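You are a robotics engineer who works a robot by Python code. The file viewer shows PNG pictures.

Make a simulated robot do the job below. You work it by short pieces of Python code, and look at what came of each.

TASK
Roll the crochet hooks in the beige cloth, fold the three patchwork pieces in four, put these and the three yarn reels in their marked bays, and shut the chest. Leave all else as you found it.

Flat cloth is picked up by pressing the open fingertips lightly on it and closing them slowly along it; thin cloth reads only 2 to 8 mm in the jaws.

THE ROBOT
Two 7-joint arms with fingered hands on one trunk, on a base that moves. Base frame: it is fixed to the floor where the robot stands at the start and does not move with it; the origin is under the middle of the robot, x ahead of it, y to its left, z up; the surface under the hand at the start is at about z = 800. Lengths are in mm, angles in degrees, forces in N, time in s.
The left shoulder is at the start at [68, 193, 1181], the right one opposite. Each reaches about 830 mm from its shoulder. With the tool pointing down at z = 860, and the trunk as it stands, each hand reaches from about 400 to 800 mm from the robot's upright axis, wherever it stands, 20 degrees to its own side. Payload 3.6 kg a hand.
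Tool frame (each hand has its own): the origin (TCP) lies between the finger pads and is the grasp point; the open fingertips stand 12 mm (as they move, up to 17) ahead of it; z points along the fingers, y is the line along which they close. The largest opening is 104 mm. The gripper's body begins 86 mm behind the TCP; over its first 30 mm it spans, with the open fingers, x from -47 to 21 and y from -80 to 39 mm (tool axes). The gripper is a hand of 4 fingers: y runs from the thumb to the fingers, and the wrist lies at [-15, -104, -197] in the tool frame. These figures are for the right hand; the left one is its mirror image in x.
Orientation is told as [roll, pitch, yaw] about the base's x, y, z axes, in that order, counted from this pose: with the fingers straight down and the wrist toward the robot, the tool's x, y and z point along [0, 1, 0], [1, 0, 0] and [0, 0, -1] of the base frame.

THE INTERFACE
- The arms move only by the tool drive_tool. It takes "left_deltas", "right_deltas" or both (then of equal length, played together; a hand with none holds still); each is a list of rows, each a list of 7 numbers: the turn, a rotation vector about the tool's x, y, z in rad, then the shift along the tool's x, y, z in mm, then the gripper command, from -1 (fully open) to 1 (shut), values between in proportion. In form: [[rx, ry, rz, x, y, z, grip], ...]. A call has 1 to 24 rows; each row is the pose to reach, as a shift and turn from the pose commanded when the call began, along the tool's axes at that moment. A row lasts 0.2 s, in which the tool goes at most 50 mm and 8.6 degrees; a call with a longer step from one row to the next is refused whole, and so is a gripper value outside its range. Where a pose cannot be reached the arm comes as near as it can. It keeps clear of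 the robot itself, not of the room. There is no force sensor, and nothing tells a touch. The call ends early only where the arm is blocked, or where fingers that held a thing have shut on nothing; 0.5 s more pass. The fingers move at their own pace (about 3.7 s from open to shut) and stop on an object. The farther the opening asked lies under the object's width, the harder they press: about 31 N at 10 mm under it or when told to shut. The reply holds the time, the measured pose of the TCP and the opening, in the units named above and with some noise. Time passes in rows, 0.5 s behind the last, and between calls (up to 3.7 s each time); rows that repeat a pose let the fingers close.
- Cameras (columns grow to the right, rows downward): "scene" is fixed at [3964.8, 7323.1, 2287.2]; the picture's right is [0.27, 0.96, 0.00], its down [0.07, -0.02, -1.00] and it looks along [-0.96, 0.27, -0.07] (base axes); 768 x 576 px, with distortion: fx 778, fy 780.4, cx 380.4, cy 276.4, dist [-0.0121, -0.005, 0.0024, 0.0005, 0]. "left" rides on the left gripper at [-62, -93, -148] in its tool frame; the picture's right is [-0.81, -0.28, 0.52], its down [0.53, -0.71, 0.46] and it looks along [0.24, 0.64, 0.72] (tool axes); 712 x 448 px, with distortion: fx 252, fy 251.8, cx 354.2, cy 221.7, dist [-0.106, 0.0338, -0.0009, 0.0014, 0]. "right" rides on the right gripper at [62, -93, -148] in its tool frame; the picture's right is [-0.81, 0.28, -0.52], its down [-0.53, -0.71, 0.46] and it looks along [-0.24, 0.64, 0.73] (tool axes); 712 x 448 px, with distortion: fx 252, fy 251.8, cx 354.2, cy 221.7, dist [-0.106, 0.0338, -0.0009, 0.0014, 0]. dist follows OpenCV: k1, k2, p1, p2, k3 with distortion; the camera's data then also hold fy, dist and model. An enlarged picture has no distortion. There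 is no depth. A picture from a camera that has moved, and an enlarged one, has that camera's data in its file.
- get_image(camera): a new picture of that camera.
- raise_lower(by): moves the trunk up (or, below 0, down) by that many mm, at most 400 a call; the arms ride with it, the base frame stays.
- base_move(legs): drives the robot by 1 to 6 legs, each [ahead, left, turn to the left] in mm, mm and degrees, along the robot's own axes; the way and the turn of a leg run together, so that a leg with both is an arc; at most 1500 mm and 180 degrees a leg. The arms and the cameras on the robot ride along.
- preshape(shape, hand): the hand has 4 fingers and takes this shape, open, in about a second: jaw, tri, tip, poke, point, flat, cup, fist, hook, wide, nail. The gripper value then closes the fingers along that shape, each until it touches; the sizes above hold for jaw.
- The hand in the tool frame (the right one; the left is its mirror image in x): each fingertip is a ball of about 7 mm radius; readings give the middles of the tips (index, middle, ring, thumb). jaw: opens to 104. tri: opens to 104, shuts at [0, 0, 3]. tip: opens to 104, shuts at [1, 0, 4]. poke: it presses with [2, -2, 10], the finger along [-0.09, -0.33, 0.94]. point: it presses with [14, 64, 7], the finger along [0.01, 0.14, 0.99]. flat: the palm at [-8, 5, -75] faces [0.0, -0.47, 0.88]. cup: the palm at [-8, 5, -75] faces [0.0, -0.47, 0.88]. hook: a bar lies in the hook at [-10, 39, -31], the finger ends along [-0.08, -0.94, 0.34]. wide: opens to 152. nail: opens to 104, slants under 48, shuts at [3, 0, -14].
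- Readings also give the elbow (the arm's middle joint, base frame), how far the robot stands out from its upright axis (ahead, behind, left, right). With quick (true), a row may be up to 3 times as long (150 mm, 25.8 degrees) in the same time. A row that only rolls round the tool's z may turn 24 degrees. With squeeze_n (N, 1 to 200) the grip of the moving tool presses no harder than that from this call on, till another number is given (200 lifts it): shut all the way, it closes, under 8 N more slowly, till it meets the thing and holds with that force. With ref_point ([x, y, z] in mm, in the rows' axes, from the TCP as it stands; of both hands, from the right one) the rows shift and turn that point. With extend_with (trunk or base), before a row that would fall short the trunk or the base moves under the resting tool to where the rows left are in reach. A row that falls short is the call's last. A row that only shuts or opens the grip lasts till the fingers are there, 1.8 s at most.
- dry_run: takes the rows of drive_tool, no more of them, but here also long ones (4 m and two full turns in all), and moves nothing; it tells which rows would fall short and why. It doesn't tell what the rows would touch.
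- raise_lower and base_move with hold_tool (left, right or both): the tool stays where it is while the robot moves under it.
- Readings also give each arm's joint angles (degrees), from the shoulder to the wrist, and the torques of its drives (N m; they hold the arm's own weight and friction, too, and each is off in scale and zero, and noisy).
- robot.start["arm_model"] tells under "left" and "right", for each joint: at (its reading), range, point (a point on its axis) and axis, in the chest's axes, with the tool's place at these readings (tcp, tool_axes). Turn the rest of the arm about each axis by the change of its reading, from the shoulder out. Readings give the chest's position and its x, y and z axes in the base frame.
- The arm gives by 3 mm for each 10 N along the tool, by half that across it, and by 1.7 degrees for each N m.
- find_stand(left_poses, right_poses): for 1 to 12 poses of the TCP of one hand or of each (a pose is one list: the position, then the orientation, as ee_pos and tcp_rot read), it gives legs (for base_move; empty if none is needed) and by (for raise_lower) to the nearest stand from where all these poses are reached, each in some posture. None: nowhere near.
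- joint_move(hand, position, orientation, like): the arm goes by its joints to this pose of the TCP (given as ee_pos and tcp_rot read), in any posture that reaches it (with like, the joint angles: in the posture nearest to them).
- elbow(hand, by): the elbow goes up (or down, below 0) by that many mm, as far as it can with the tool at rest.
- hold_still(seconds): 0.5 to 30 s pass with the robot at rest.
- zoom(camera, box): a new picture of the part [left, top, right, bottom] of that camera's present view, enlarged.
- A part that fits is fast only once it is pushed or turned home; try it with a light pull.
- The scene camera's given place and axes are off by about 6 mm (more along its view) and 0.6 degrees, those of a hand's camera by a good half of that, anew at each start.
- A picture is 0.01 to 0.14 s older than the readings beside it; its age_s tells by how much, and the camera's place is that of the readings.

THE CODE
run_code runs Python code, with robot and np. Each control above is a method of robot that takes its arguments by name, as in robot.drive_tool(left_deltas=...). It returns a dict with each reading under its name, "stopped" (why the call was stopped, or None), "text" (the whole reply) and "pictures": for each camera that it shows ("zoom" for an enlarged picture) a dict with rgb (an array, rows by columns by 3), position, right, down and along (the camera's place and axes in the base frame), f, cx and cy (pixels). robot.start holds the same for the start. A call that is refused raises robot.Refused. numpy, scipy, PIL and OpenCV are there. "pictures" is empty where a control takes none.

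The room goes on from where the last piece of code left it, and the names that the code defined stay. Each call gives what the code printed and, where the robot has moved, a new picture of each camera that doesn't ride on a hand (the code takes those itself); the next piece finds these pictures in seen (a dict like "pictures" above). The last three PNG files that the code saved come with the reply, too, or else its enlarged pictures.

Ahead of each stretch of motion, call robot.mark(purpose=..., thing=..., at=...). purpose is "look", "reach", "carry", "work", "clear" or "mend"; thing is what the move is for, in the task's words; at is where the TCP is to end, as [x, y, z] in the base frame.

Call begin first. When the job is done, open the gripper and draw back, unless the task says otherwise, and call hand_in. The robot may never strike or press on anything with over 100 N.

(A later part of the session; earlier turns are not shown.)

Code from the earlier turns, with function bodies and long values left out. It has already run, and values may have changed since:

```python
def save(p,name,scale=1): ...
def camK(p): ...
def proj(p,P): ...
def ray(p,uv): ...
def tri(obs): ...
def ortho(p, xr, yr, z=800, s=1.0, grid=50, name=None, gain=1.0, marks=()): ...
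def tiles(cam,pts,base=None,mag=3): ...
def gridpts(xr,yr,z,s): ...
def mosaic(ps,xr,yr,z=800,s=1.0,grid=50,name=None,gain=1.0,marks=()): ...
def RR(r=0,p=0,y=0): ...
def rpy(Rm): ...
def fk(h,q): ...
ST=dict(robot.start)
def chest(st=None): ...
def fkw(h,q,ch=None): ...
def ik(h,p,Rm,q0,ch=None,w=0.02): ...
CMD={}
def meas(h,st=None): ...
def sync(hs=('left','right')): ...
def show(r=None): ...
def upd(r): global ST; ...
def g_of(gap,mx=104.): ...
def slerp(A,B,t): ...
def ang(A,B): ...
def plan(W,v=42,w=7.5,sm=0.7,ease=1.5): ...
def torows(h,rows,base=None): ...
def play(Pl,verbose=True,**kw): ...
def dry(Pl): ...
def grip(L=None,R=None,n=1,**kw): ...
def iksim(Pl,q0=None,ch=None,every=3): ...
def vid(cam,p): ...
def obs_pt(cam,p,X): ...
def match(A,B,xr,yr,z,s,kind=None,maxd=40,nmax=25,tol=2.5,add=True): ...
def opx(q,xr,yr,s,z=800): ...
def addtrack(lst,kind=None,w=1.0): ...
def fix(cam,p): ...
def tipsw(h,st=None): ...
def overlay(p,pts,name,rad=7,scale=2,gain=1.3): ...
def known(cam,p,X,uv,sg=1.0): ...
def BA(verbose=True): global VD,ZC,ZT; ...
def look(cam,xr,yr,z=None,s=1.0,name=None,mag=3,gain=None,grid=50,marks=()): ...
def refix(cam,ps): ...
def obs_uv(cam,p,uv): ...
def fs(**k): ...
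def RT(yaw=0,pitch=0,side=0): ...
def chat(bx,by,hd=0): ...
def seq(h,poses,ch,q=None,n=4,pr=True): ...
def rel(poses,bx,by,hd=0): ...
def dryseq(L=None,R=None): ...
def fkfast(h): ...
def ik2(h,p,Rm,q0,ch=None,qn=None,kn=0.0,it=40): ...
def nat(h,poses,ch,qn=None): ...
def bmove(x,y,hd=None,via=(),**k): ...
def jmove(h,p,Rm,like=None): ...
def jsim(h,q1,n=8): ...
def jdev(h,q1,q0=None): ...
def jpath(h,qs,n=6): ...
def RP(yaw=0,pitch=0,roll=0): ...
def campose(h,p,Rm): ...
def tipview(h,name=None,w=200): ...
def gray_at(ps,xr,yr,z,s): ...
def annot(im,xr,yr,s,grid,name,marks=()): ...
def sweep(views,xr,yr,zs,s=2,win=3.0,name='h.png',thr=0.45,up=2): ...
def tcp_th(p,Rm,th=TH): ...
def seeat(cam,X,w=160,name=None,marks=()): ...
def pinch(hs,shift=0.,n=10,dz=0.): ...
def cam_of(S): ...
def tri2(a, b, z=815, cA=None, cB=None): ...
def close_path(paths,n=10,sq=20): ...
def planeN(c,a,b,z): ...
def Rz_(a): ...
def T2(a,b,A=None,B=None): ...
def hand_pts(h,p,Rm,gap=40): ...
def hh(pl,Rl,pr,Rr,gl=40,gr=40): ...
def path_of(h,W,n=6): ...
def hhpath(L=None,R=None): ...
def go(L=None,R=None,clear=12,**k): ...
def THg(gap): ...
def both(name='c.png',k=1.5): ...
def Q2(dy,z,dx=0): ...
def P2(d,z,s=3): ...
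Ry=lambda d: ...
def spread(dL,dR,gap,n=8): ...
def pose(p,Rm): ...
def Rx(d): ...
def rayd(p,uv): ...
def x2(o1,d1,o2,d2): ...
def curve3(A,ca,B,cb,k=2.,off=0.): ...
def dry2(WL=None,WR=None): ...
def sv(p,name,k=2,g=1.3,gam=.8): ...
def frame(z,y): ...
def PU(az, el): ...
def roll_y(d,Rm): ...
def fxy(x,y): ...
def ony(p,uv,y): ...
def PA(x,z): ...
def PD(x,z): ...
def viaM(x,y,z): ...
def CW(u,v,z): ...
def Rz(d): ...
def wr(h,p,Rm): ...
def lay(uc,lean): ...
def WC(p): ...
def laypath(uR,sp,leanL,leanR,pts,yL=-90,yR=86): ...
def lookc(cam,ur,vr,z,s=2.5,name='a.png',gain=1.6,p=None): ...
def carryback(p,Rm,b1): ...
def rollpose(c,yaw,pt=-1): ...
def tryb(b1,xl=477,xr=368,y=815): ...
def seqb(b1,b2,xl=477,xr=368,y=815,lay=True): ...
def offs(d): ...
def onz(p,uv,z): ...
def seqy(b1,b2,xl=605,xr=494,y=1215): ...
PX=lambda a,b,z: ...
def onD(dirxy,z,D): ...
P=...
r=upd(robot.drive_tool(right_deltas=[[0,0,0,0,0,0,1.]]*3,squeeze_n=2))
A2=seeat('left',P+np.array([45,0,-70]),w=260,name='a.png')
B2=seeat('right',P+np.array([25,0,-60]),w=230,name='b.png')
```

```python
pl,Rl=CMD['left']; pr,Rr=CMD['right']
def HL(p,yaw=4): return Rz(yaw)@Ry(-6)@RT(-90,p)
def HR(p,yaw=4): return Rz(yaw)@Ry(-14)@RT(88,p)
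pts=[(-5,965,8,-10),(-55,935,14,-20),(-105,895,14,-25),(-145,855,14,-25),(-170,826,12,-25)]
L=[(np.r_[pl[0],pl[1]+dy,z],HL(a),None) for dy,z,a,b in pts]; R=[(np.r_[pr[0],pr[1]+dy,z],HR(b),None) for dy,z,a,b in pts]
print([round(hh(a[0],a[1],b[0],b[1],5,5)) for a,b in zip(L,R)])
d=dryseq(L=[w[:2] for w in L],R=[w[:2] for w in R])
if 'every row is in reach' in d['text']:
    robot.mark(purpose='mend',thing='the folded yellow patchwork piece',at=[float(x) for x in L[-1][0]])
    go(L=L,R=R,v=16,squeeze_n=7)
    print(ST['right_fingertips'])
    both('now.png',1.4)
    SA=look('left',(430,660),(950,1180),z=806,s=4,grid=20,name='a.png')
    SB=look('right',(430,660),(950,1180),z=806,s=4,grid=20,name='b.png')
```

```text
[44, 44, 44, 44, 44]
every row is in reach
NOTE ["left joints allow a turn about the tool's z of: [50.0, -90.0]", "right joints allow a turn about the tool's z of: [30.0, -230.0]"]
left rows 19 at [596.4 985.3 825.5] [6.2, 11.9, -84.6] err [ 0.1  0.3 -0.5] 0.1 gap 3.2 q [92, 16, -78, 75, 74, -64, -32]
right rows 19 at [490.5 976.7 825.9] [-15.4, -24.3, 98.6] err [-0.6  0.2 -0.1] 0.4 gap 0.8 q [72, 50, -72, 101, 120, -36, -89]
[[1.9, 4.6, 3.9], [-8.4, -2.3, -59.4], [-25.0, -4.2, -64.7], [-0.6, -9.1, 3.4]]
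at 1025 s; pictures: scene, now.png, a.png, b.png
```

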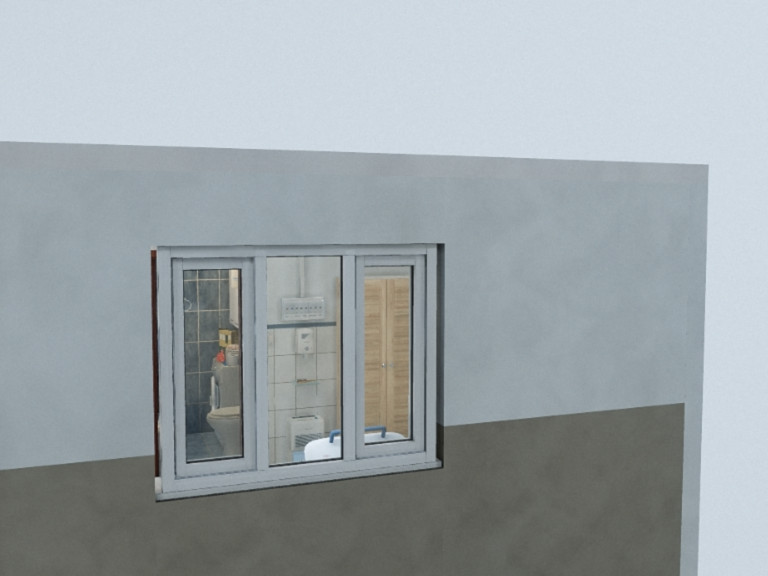

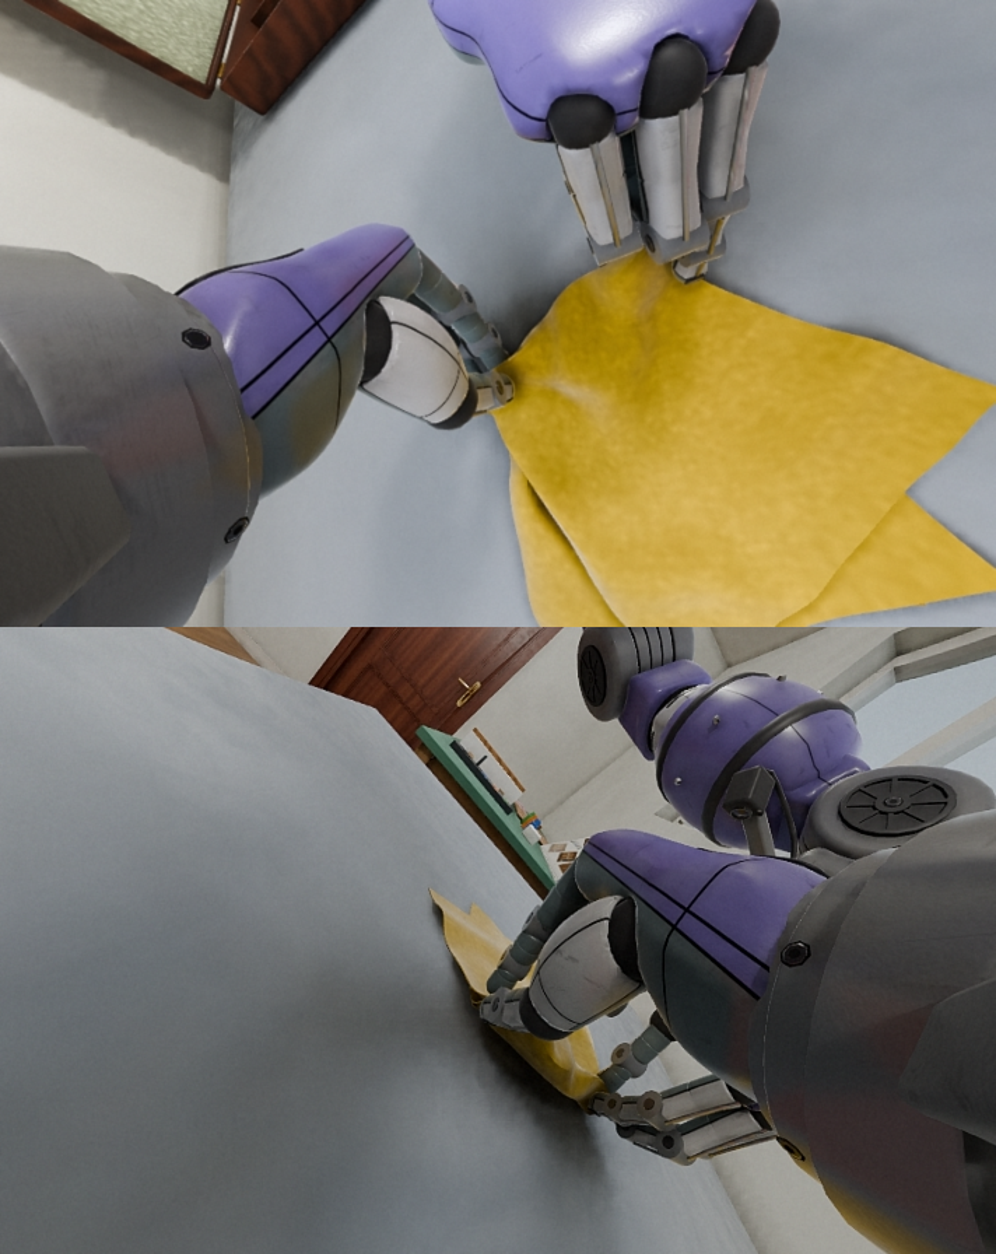

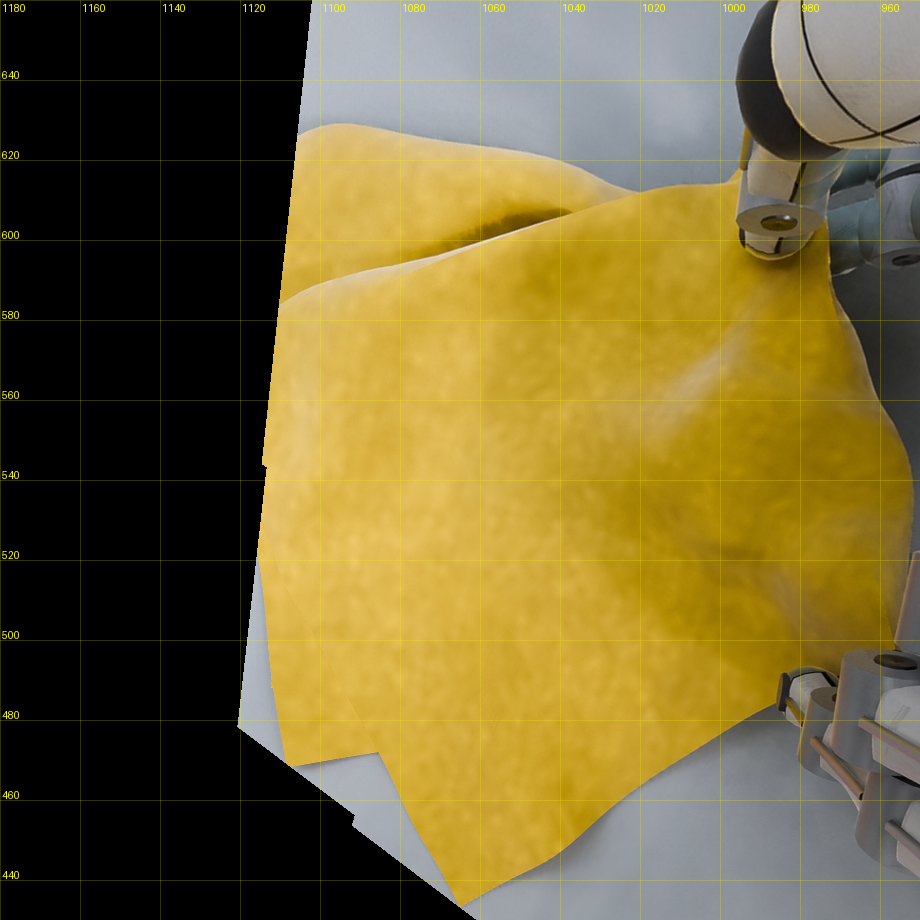

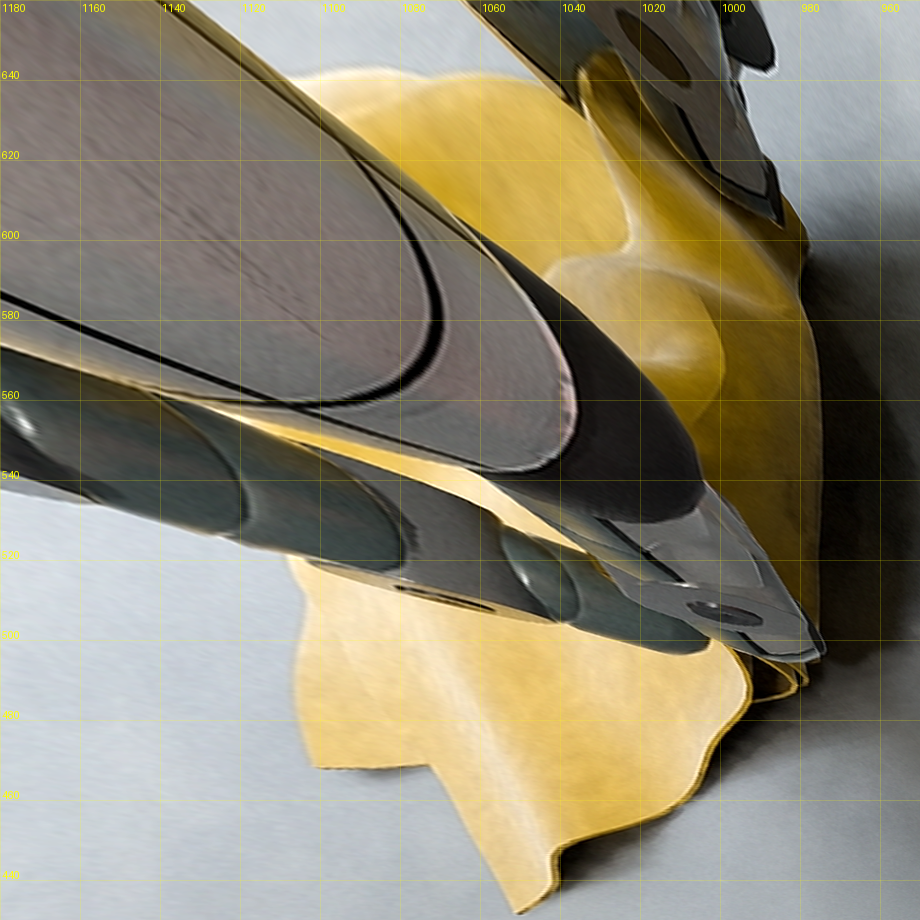

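```python
P=CMD['right'][0]
B3=seeat('right',P+np.array([-5,10,-8]),w=118,name='b.png'); A3=seeat('left',P+np.array([10,5,-5]),w=150,name='a.png')
```

```text
at 1025 s; pictures: b.png, a.png
```

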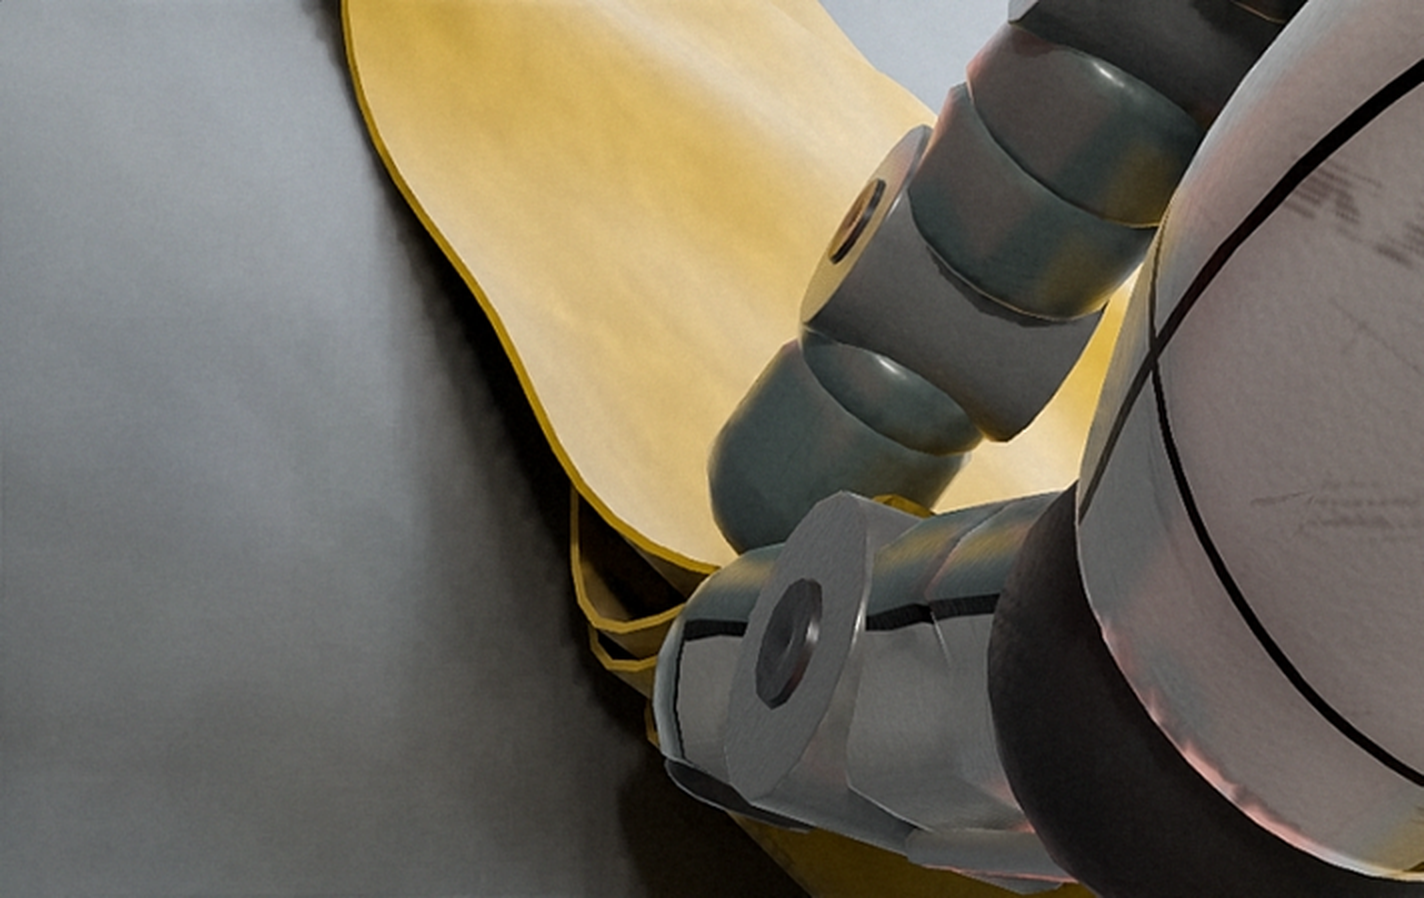

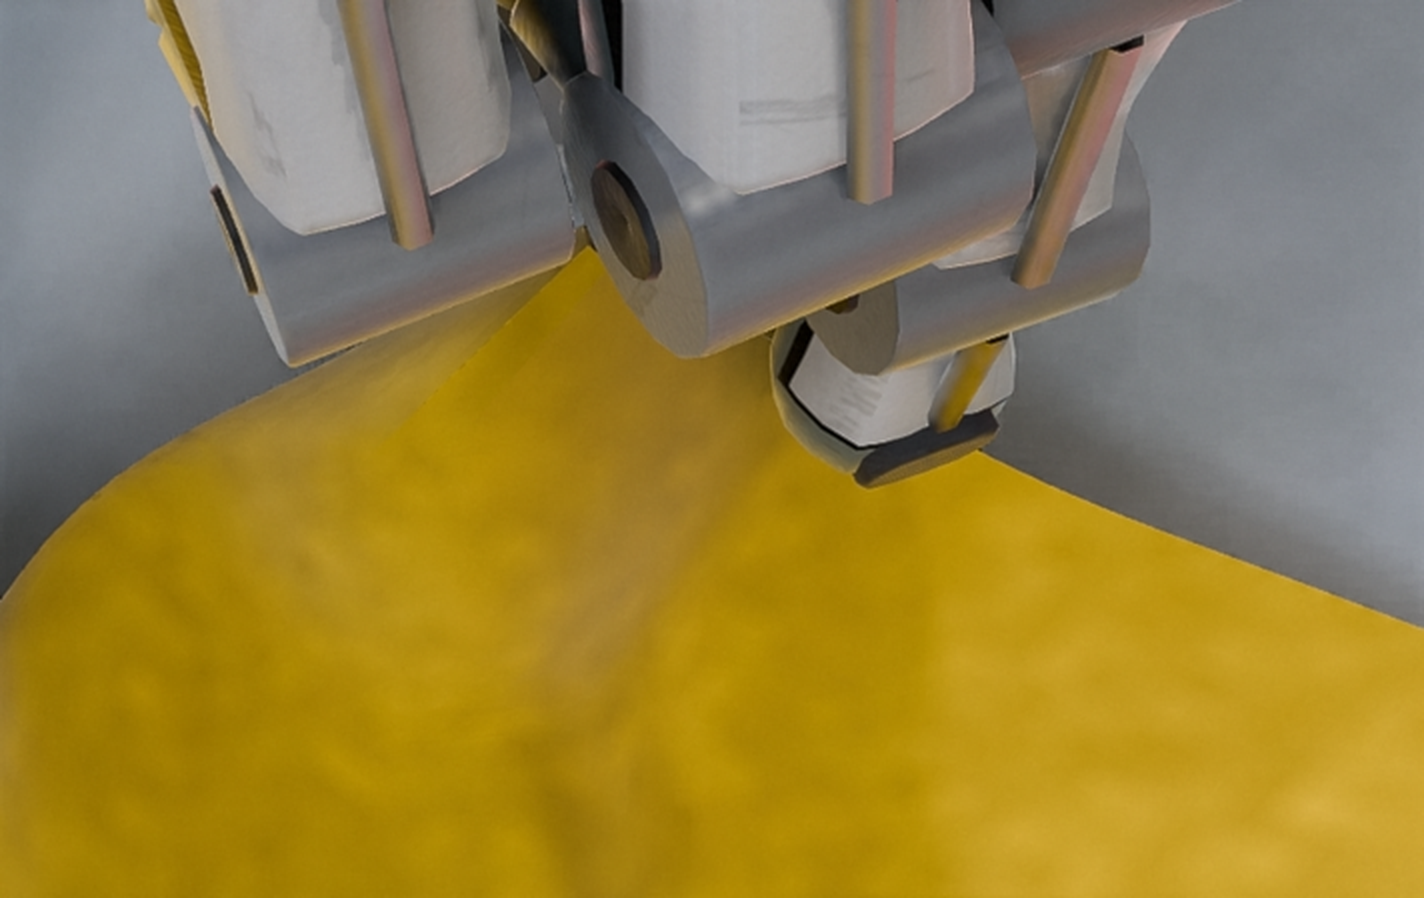

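```python
robot.mark(purpose='mend',thing='the folded yellow patchwork piece',at=[446,1068,812])
pr,Rr=CMD['right']
grip(R=g_of(16),n=2)
RD=Ry(-14)@RT(92,-12)
R=[(pr+np.array([-16,-2,8]),Rr,None),(np.array([462,1010,858.]),RD,None),(np.array([446,1062,856.]),RD,g_of(6))]
print([round(hh(*CMD['left'],w[0],w[1],5,16)) for w in R])
d=dryseq(R=[w[:2] for w in R])
if 'every row is in reach' in d['text']:
    go(R=R,v=16)
    both('now.png',1.4)
    SA=look('left',(410,660),(950,1180),z=804,s=4,grid=20,name='a.png')
    SB=look('right',(410,660),(950,1180),z=804,s=4,grid=20,name='b.png')
```

```text
NOTE ["right joints allow a turn about the tool's z of: [30.0, -230.0]"]
right rows 2 at [490.6 976.7 826.2] [-15.4, -24.3, 98.5] err [-0.5  0.2  0.2] 0.4 gap 16.7 q [72, 50, -72, 101, 120, -36, -89]
[57, 23, 27]
every row is in reach
hand clearance 22
NOTE ["right joints allow a turn about the tool's z of: [150.0, -70.0]"]
right rows 9 at [ 445.8 1062.5  856.1] [-14.1, -11.2, 94.9] err [-0.2  0.5  0.1] 0.2 gap 6.5 q [87, 41, -87, 119, 65, -36, -22]
at 1028 s; pictures: scene, now.png, a.png, b.png
```

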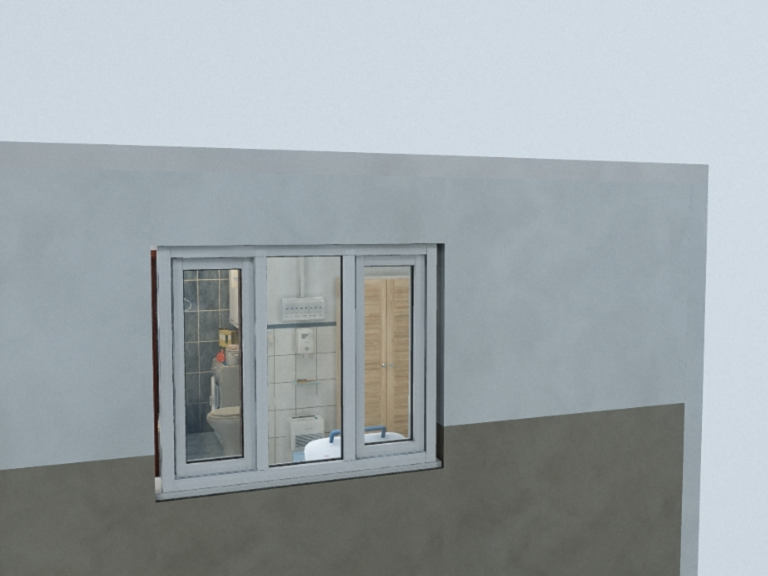

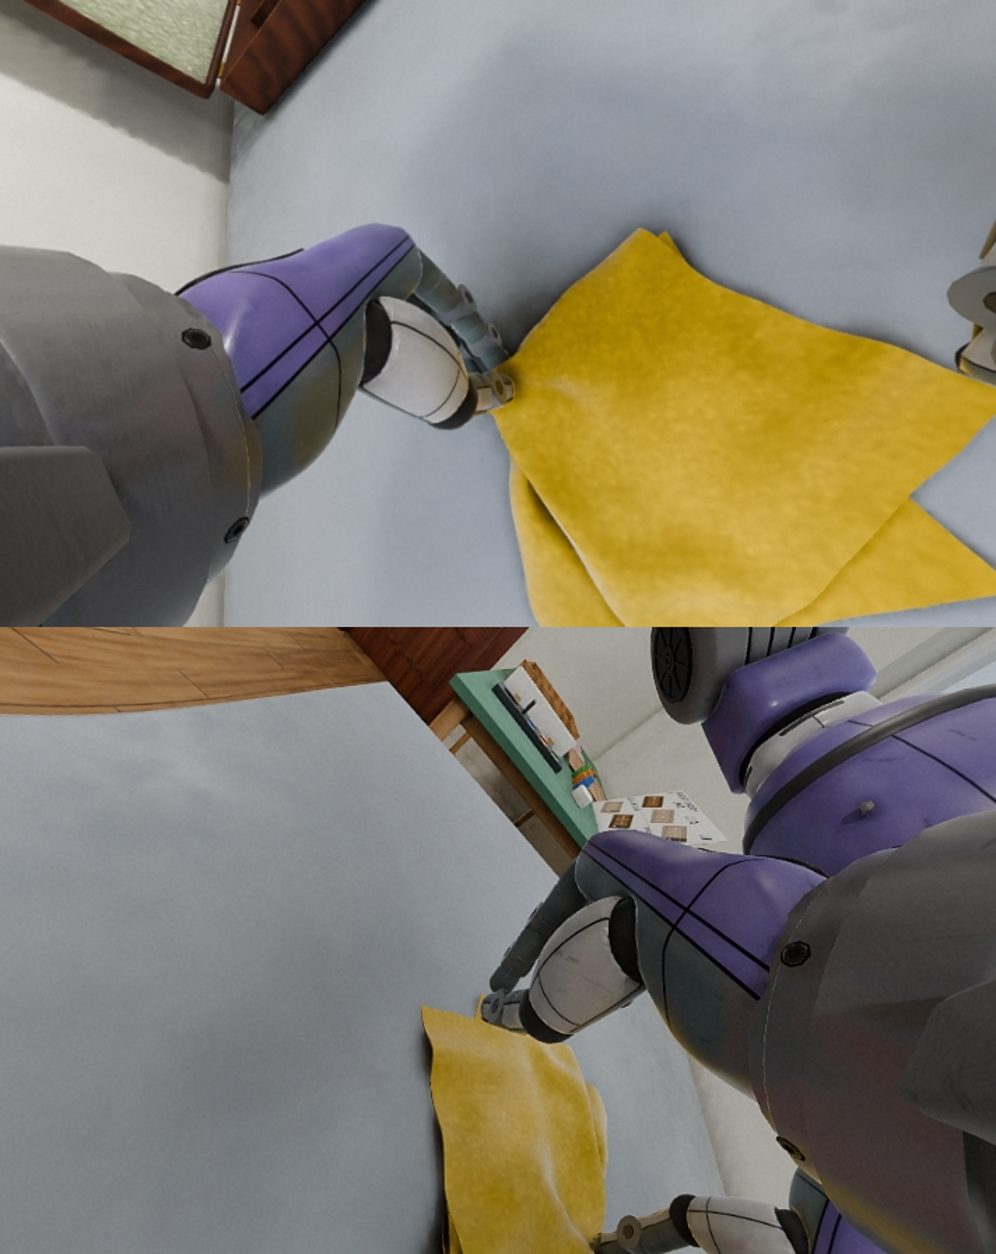

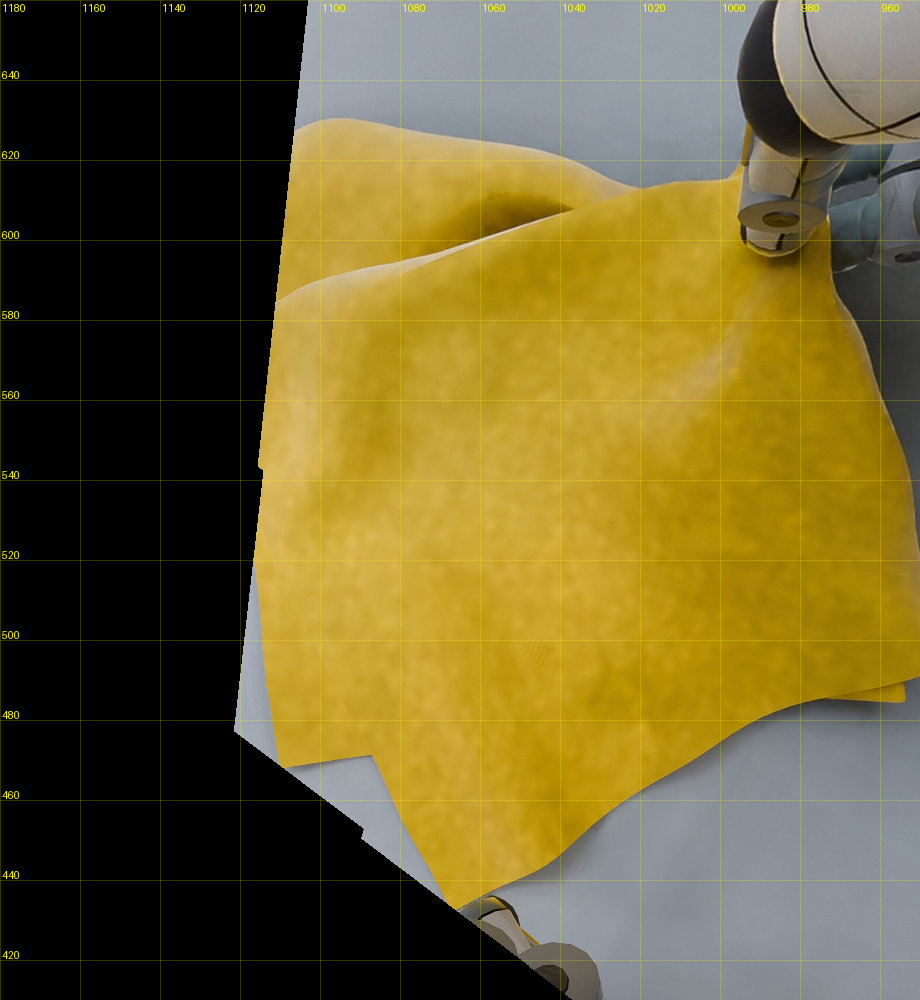

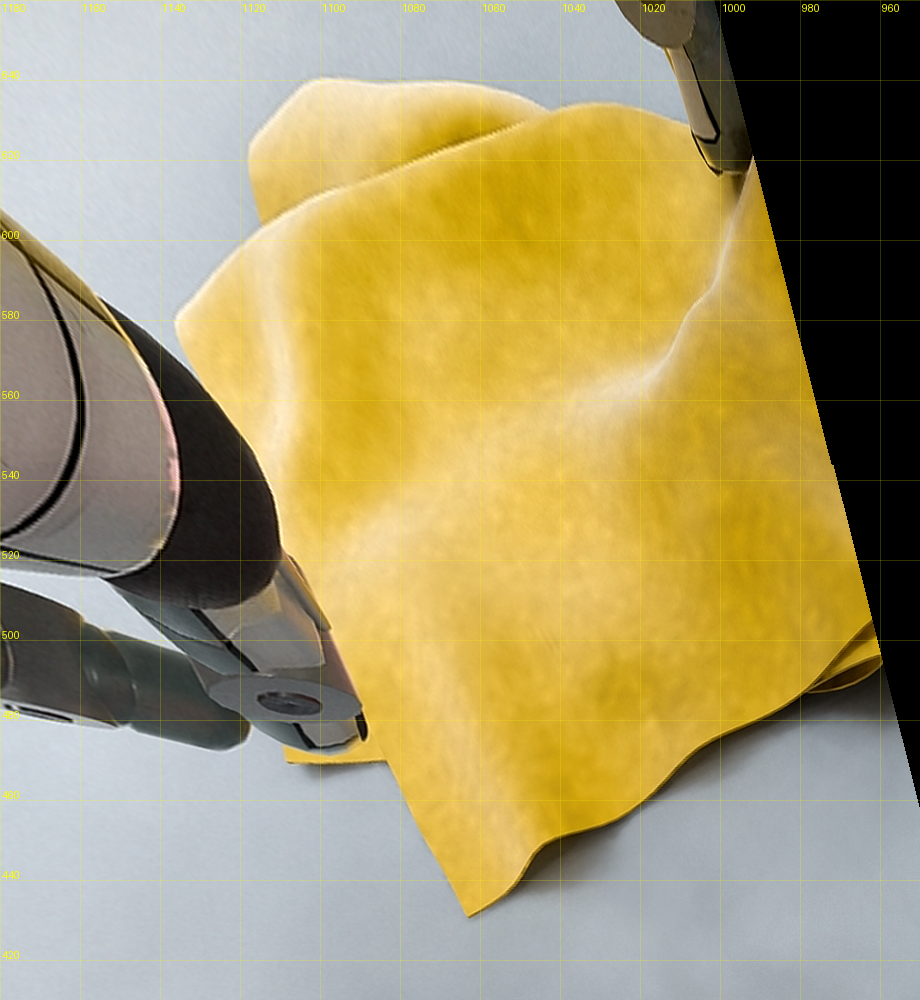

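```python
print(ST['right_fingertips'])
tt=np.array(ST['right_fingertips'][3])
def thumbpose(p,Rm): return np.array(p,float)-Rm@tt
for lean in (24,30,36):
    RD=Ry(-lean)@RT(88,-12)
    W=[thumbpose(p,RD) for p in [(445,1061,822),(445,1061,808),(460,1080,808),(477,1095,809),(470,1095,850)]]
    print(lean,[round(hh(*CMD['left'],w,RD,5,6)) for w in W])
    dryseq(R=[(w,RD) for w in W])
```

```text
[[0.7, 7.4, 3.0], [-9.4, -4.0, -48.3], [-24.4, -6.6, -55.4], [1.0, -8.9, 1.6]]
24 [60, 68, 53, 34, 26]
every row is in reach
30 [70, 78, 66, 47, 37]
every row is in reach
36 [80, 88, 76, 60, 48]
every row is in reach
at 1028 s; pictures: scene
```

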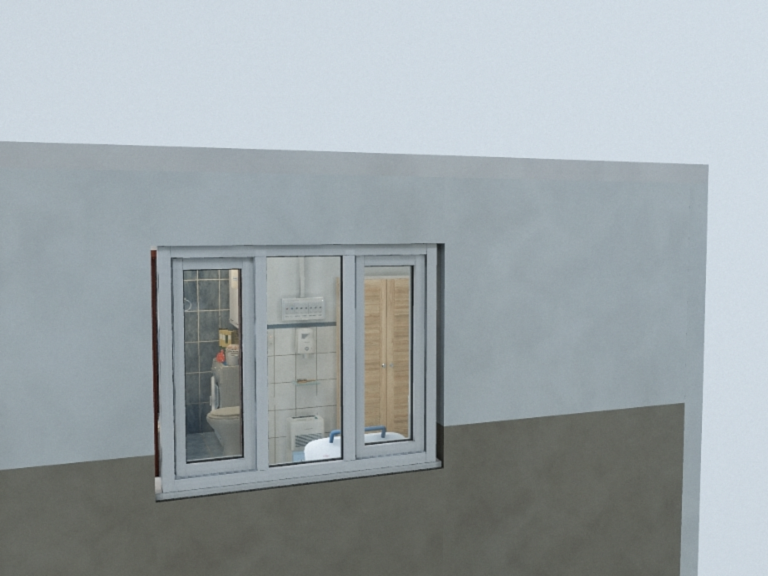

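```python
RD=Ry(-26)@RT(90,-17)
RD2=Rz(-10)@RD
R=[(thumbpose((445,1060,824),RD),RD,None),(thumbpose((445,1060,807.6),RD),RD,None)]
robot.mark(purpose='mend',thing='the folded yellow patchwork piece',at=[474,1100,812])
go(R=R,v=9)
print(tipsw('right').round(1))
R=[(thumbpose((457,1078,807.8),RD),slerp(RD,RD2,.5),None),(thumbpose((473,1094,808.6),RD2),RD2,None)]
go(R=R,v=7)
print(tipsw('right').round(1))
both('now.png',1.4)
SA=look('left',(410,660),(930,1160),z=804,s=4,grid=20,name='a.png')
SB=look('right',(410,660),(930,1160),z=804,s=4,grid=20,name='b.png')
```

```text
NOTE ["right joints allow a turn about the tool's z of: [80.0, -180.0]"]
right rows 7 at [ 443.9 1067.9  814.8] [-27.2, -15.0, 97.7] err [-0.2 -0.1  3. ] 0.3 gap 5.4 q [73, 42, -85, 118, 41, -26, -21]
[[ 443.1 1078.7  813.2]
 [ 432.5 1050.8  858. ]
 [ 444.4 1045.   871.6]
 [ 447.5 1059.3  810.5]]
NOTE ["right joints allow a turn about the tool's z of: [70.0, -50.0]"]
right rows 8 at [ 472.8 1101.8  816.4] [-27.4, -15.1, 87.8] err [-0.7 -0.3  3.6] 0.4 gap 6.5 q [66, 32, -76, 115, 26, -36, -9]
[[ 473.9 1112.6  814.8]
 [ 458.4 1086.9  859.5]
 [ 469.2 1079.1  873.1]
 [ 472.8 1091.2  809.7]]
at 1032 s; pictures: scene, now.png, a.png, b.png
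```

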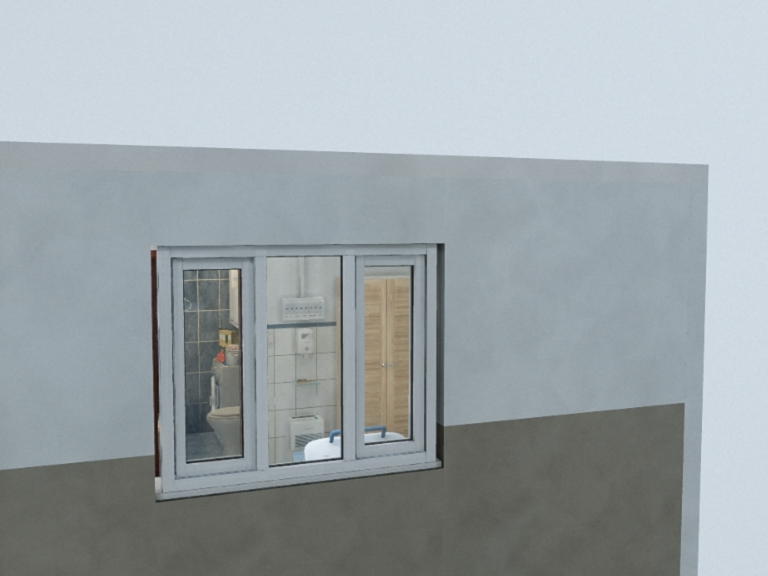

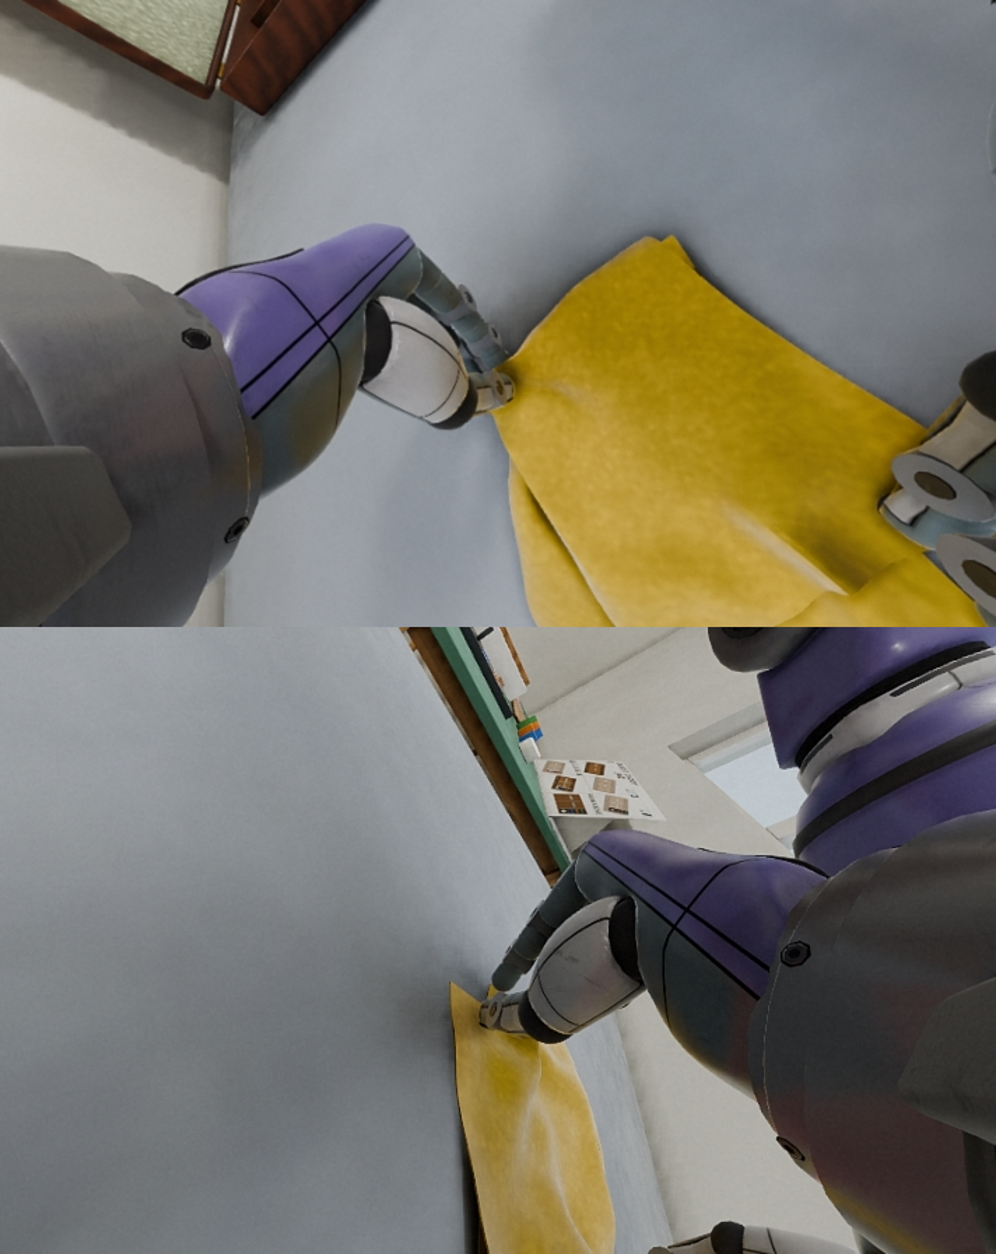

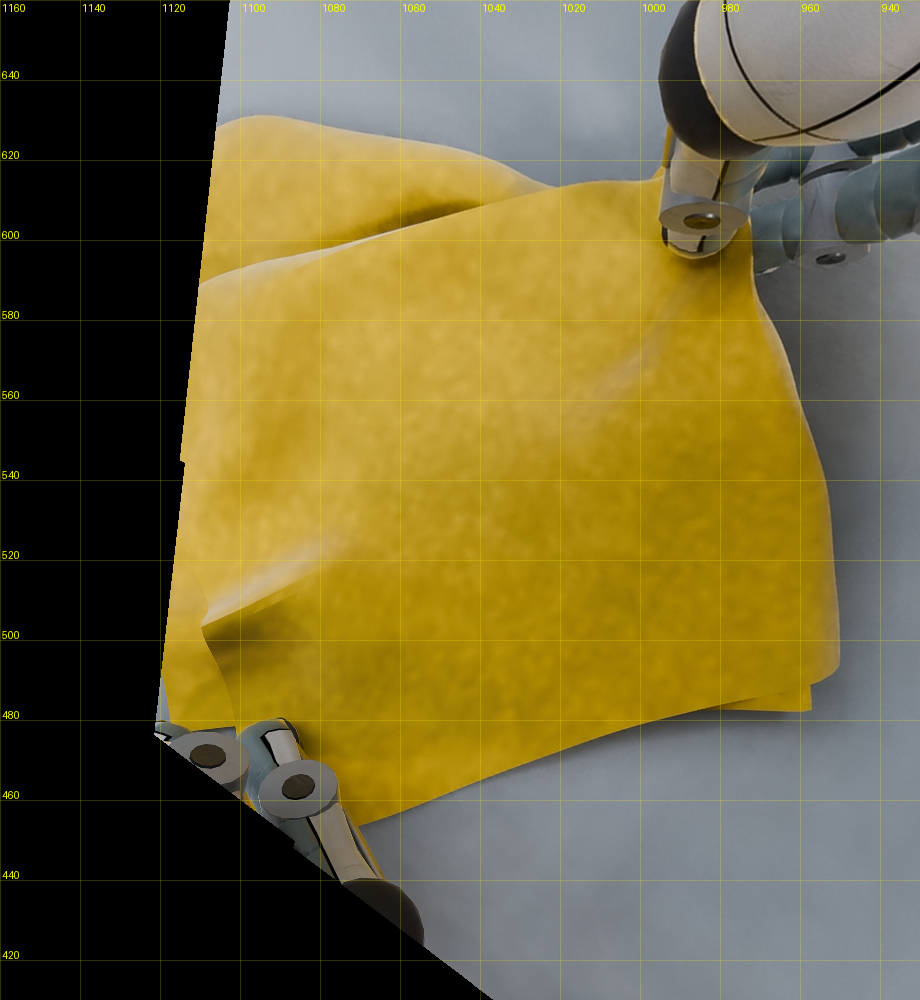

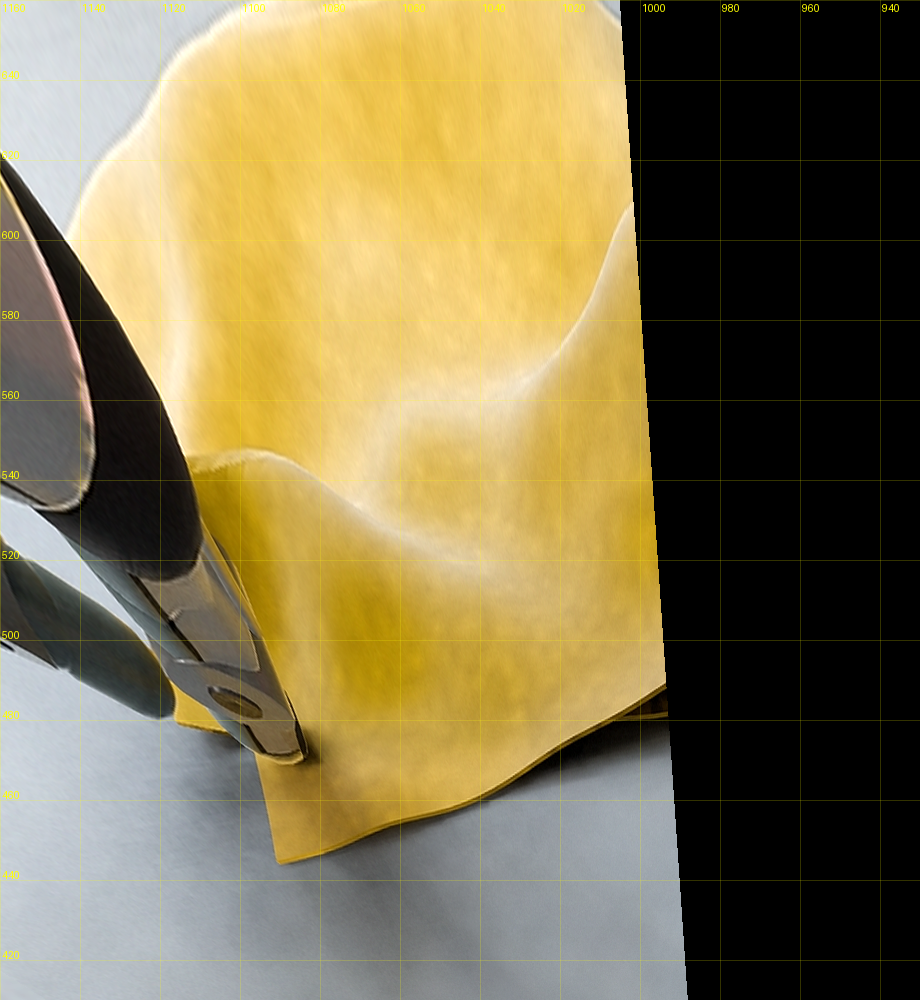

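```python
tt=np.array([0.5,-9.5,2.0])
pl,Rl=CMD['left']
for lean,pit in [(4,0),(-4,0),(-10,0)]:
    RS=Ry(-lean)@RT(-88,pit)
    for RP in (Ry(-28)@RT(82,-17),Ry(-34)@RT(82,-17)):
        pp=thumbpose((487,1111,808),RP)
        print(lean,[round(hh(np.array(p,float),RS,pp,RP,5,6)) for p in [(570,1040,860),(548,1092,850),(548,1092,812),(586,1096,812)]])
    dryseq(L=[(p,RS) for p in [(570,1040,860),(548,1092,850),(548,1092,812),(586,1096,812)]],R=[(pp,RP)]*4)
```

```text
4 [62, 22, 12, 49]
4 [70, 24, 14, 51]
every row is in reach
-4 [68, 22, 16, 52]
-4 [75, 23, 18, 54]
every row is in reach
-10 [71, 22, 17, 53]
-10 [75, 23, 19, 56]
every row is in reach
at 1032 s; pictures: scene
```

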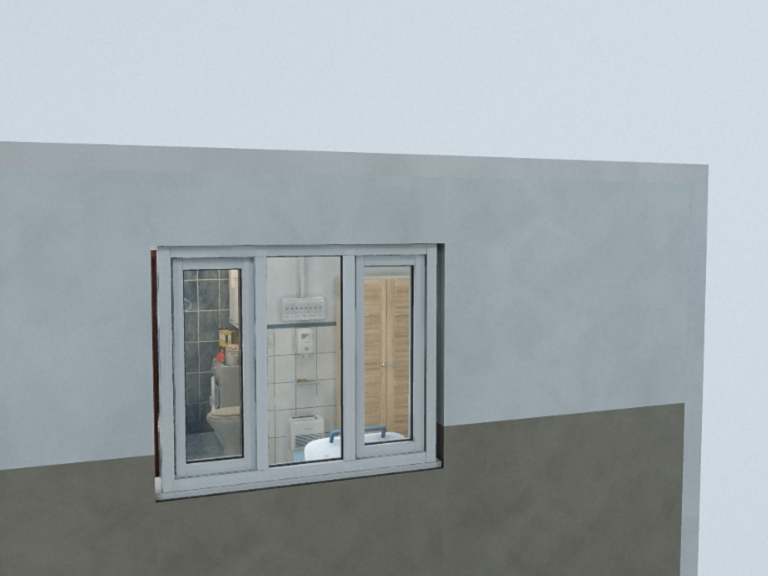

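```python
RS=Ry(-2)@RT(-88,0); RP=Ry(-30)@RT(82,-17)
robot.mark(purpose='mend',thing='the folded yellow patchwork piece',at=[586,1096,812])
grip(L=g_of(20),n=2)
pr,Rr=CMD['right']
L=[(pl+np.array([0,-6,14]),Rl,None),(pl+np.array([-4,5,45]),slerp(Rl,RS,.3),None),(np.array([556,1092,860.]),RS,g_of(4))]
R=[(pr+np.array([0,0,6]),Rr,None),(pr+np.array([0,2,18]),Rr,None),(thumbpose((482,1111,838),RP),RP,None)]
go(L=L,R=R,v=16)
both('now.png',1.4)
SA=look('left',(410,660),(930,1160),z=804,s=4,grid=20,name='a.png')
SB=look('right',(410,660),(930,1160),z=804,s=4,grid=20,name='b.png')
```

```text
NOTE ["left joints allow a turn about the tool's z of: [50.0, -80.0]"]
left rows 2 at [595.9 985.3 826.1] [6.3, 11.9, -84.6] err [-0.4  0.3  0.1] 0.2 gap 19.4 q [92, 16, -78, 75, 74, -64, -32]
hand clearance 29
NOTE ["left joints allow a turn about the tool's z of: [140.0, -190.0]", "right joints allow a turn about the tool's z of: [60.0, -170.0]"]
left rows 12 at [ 555.9 1092.2  860.1] [2.1, -0.1, -88.2] err [-0.1  0.2  0.1] 0.2 gap 7.8 q [85, 40, -68, 93, 91, -63, -47]
right rows 12 at [ 481.4 1120.   843.2] [-31.5, -18.6, 91.6] err [0.3 0.7 0.3] 0.3 gap 5.7 q [67, 32, -76, 115, 27, -33, -11]
at 1036 s; pictures: scene, now.png, a.png, b.png
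```

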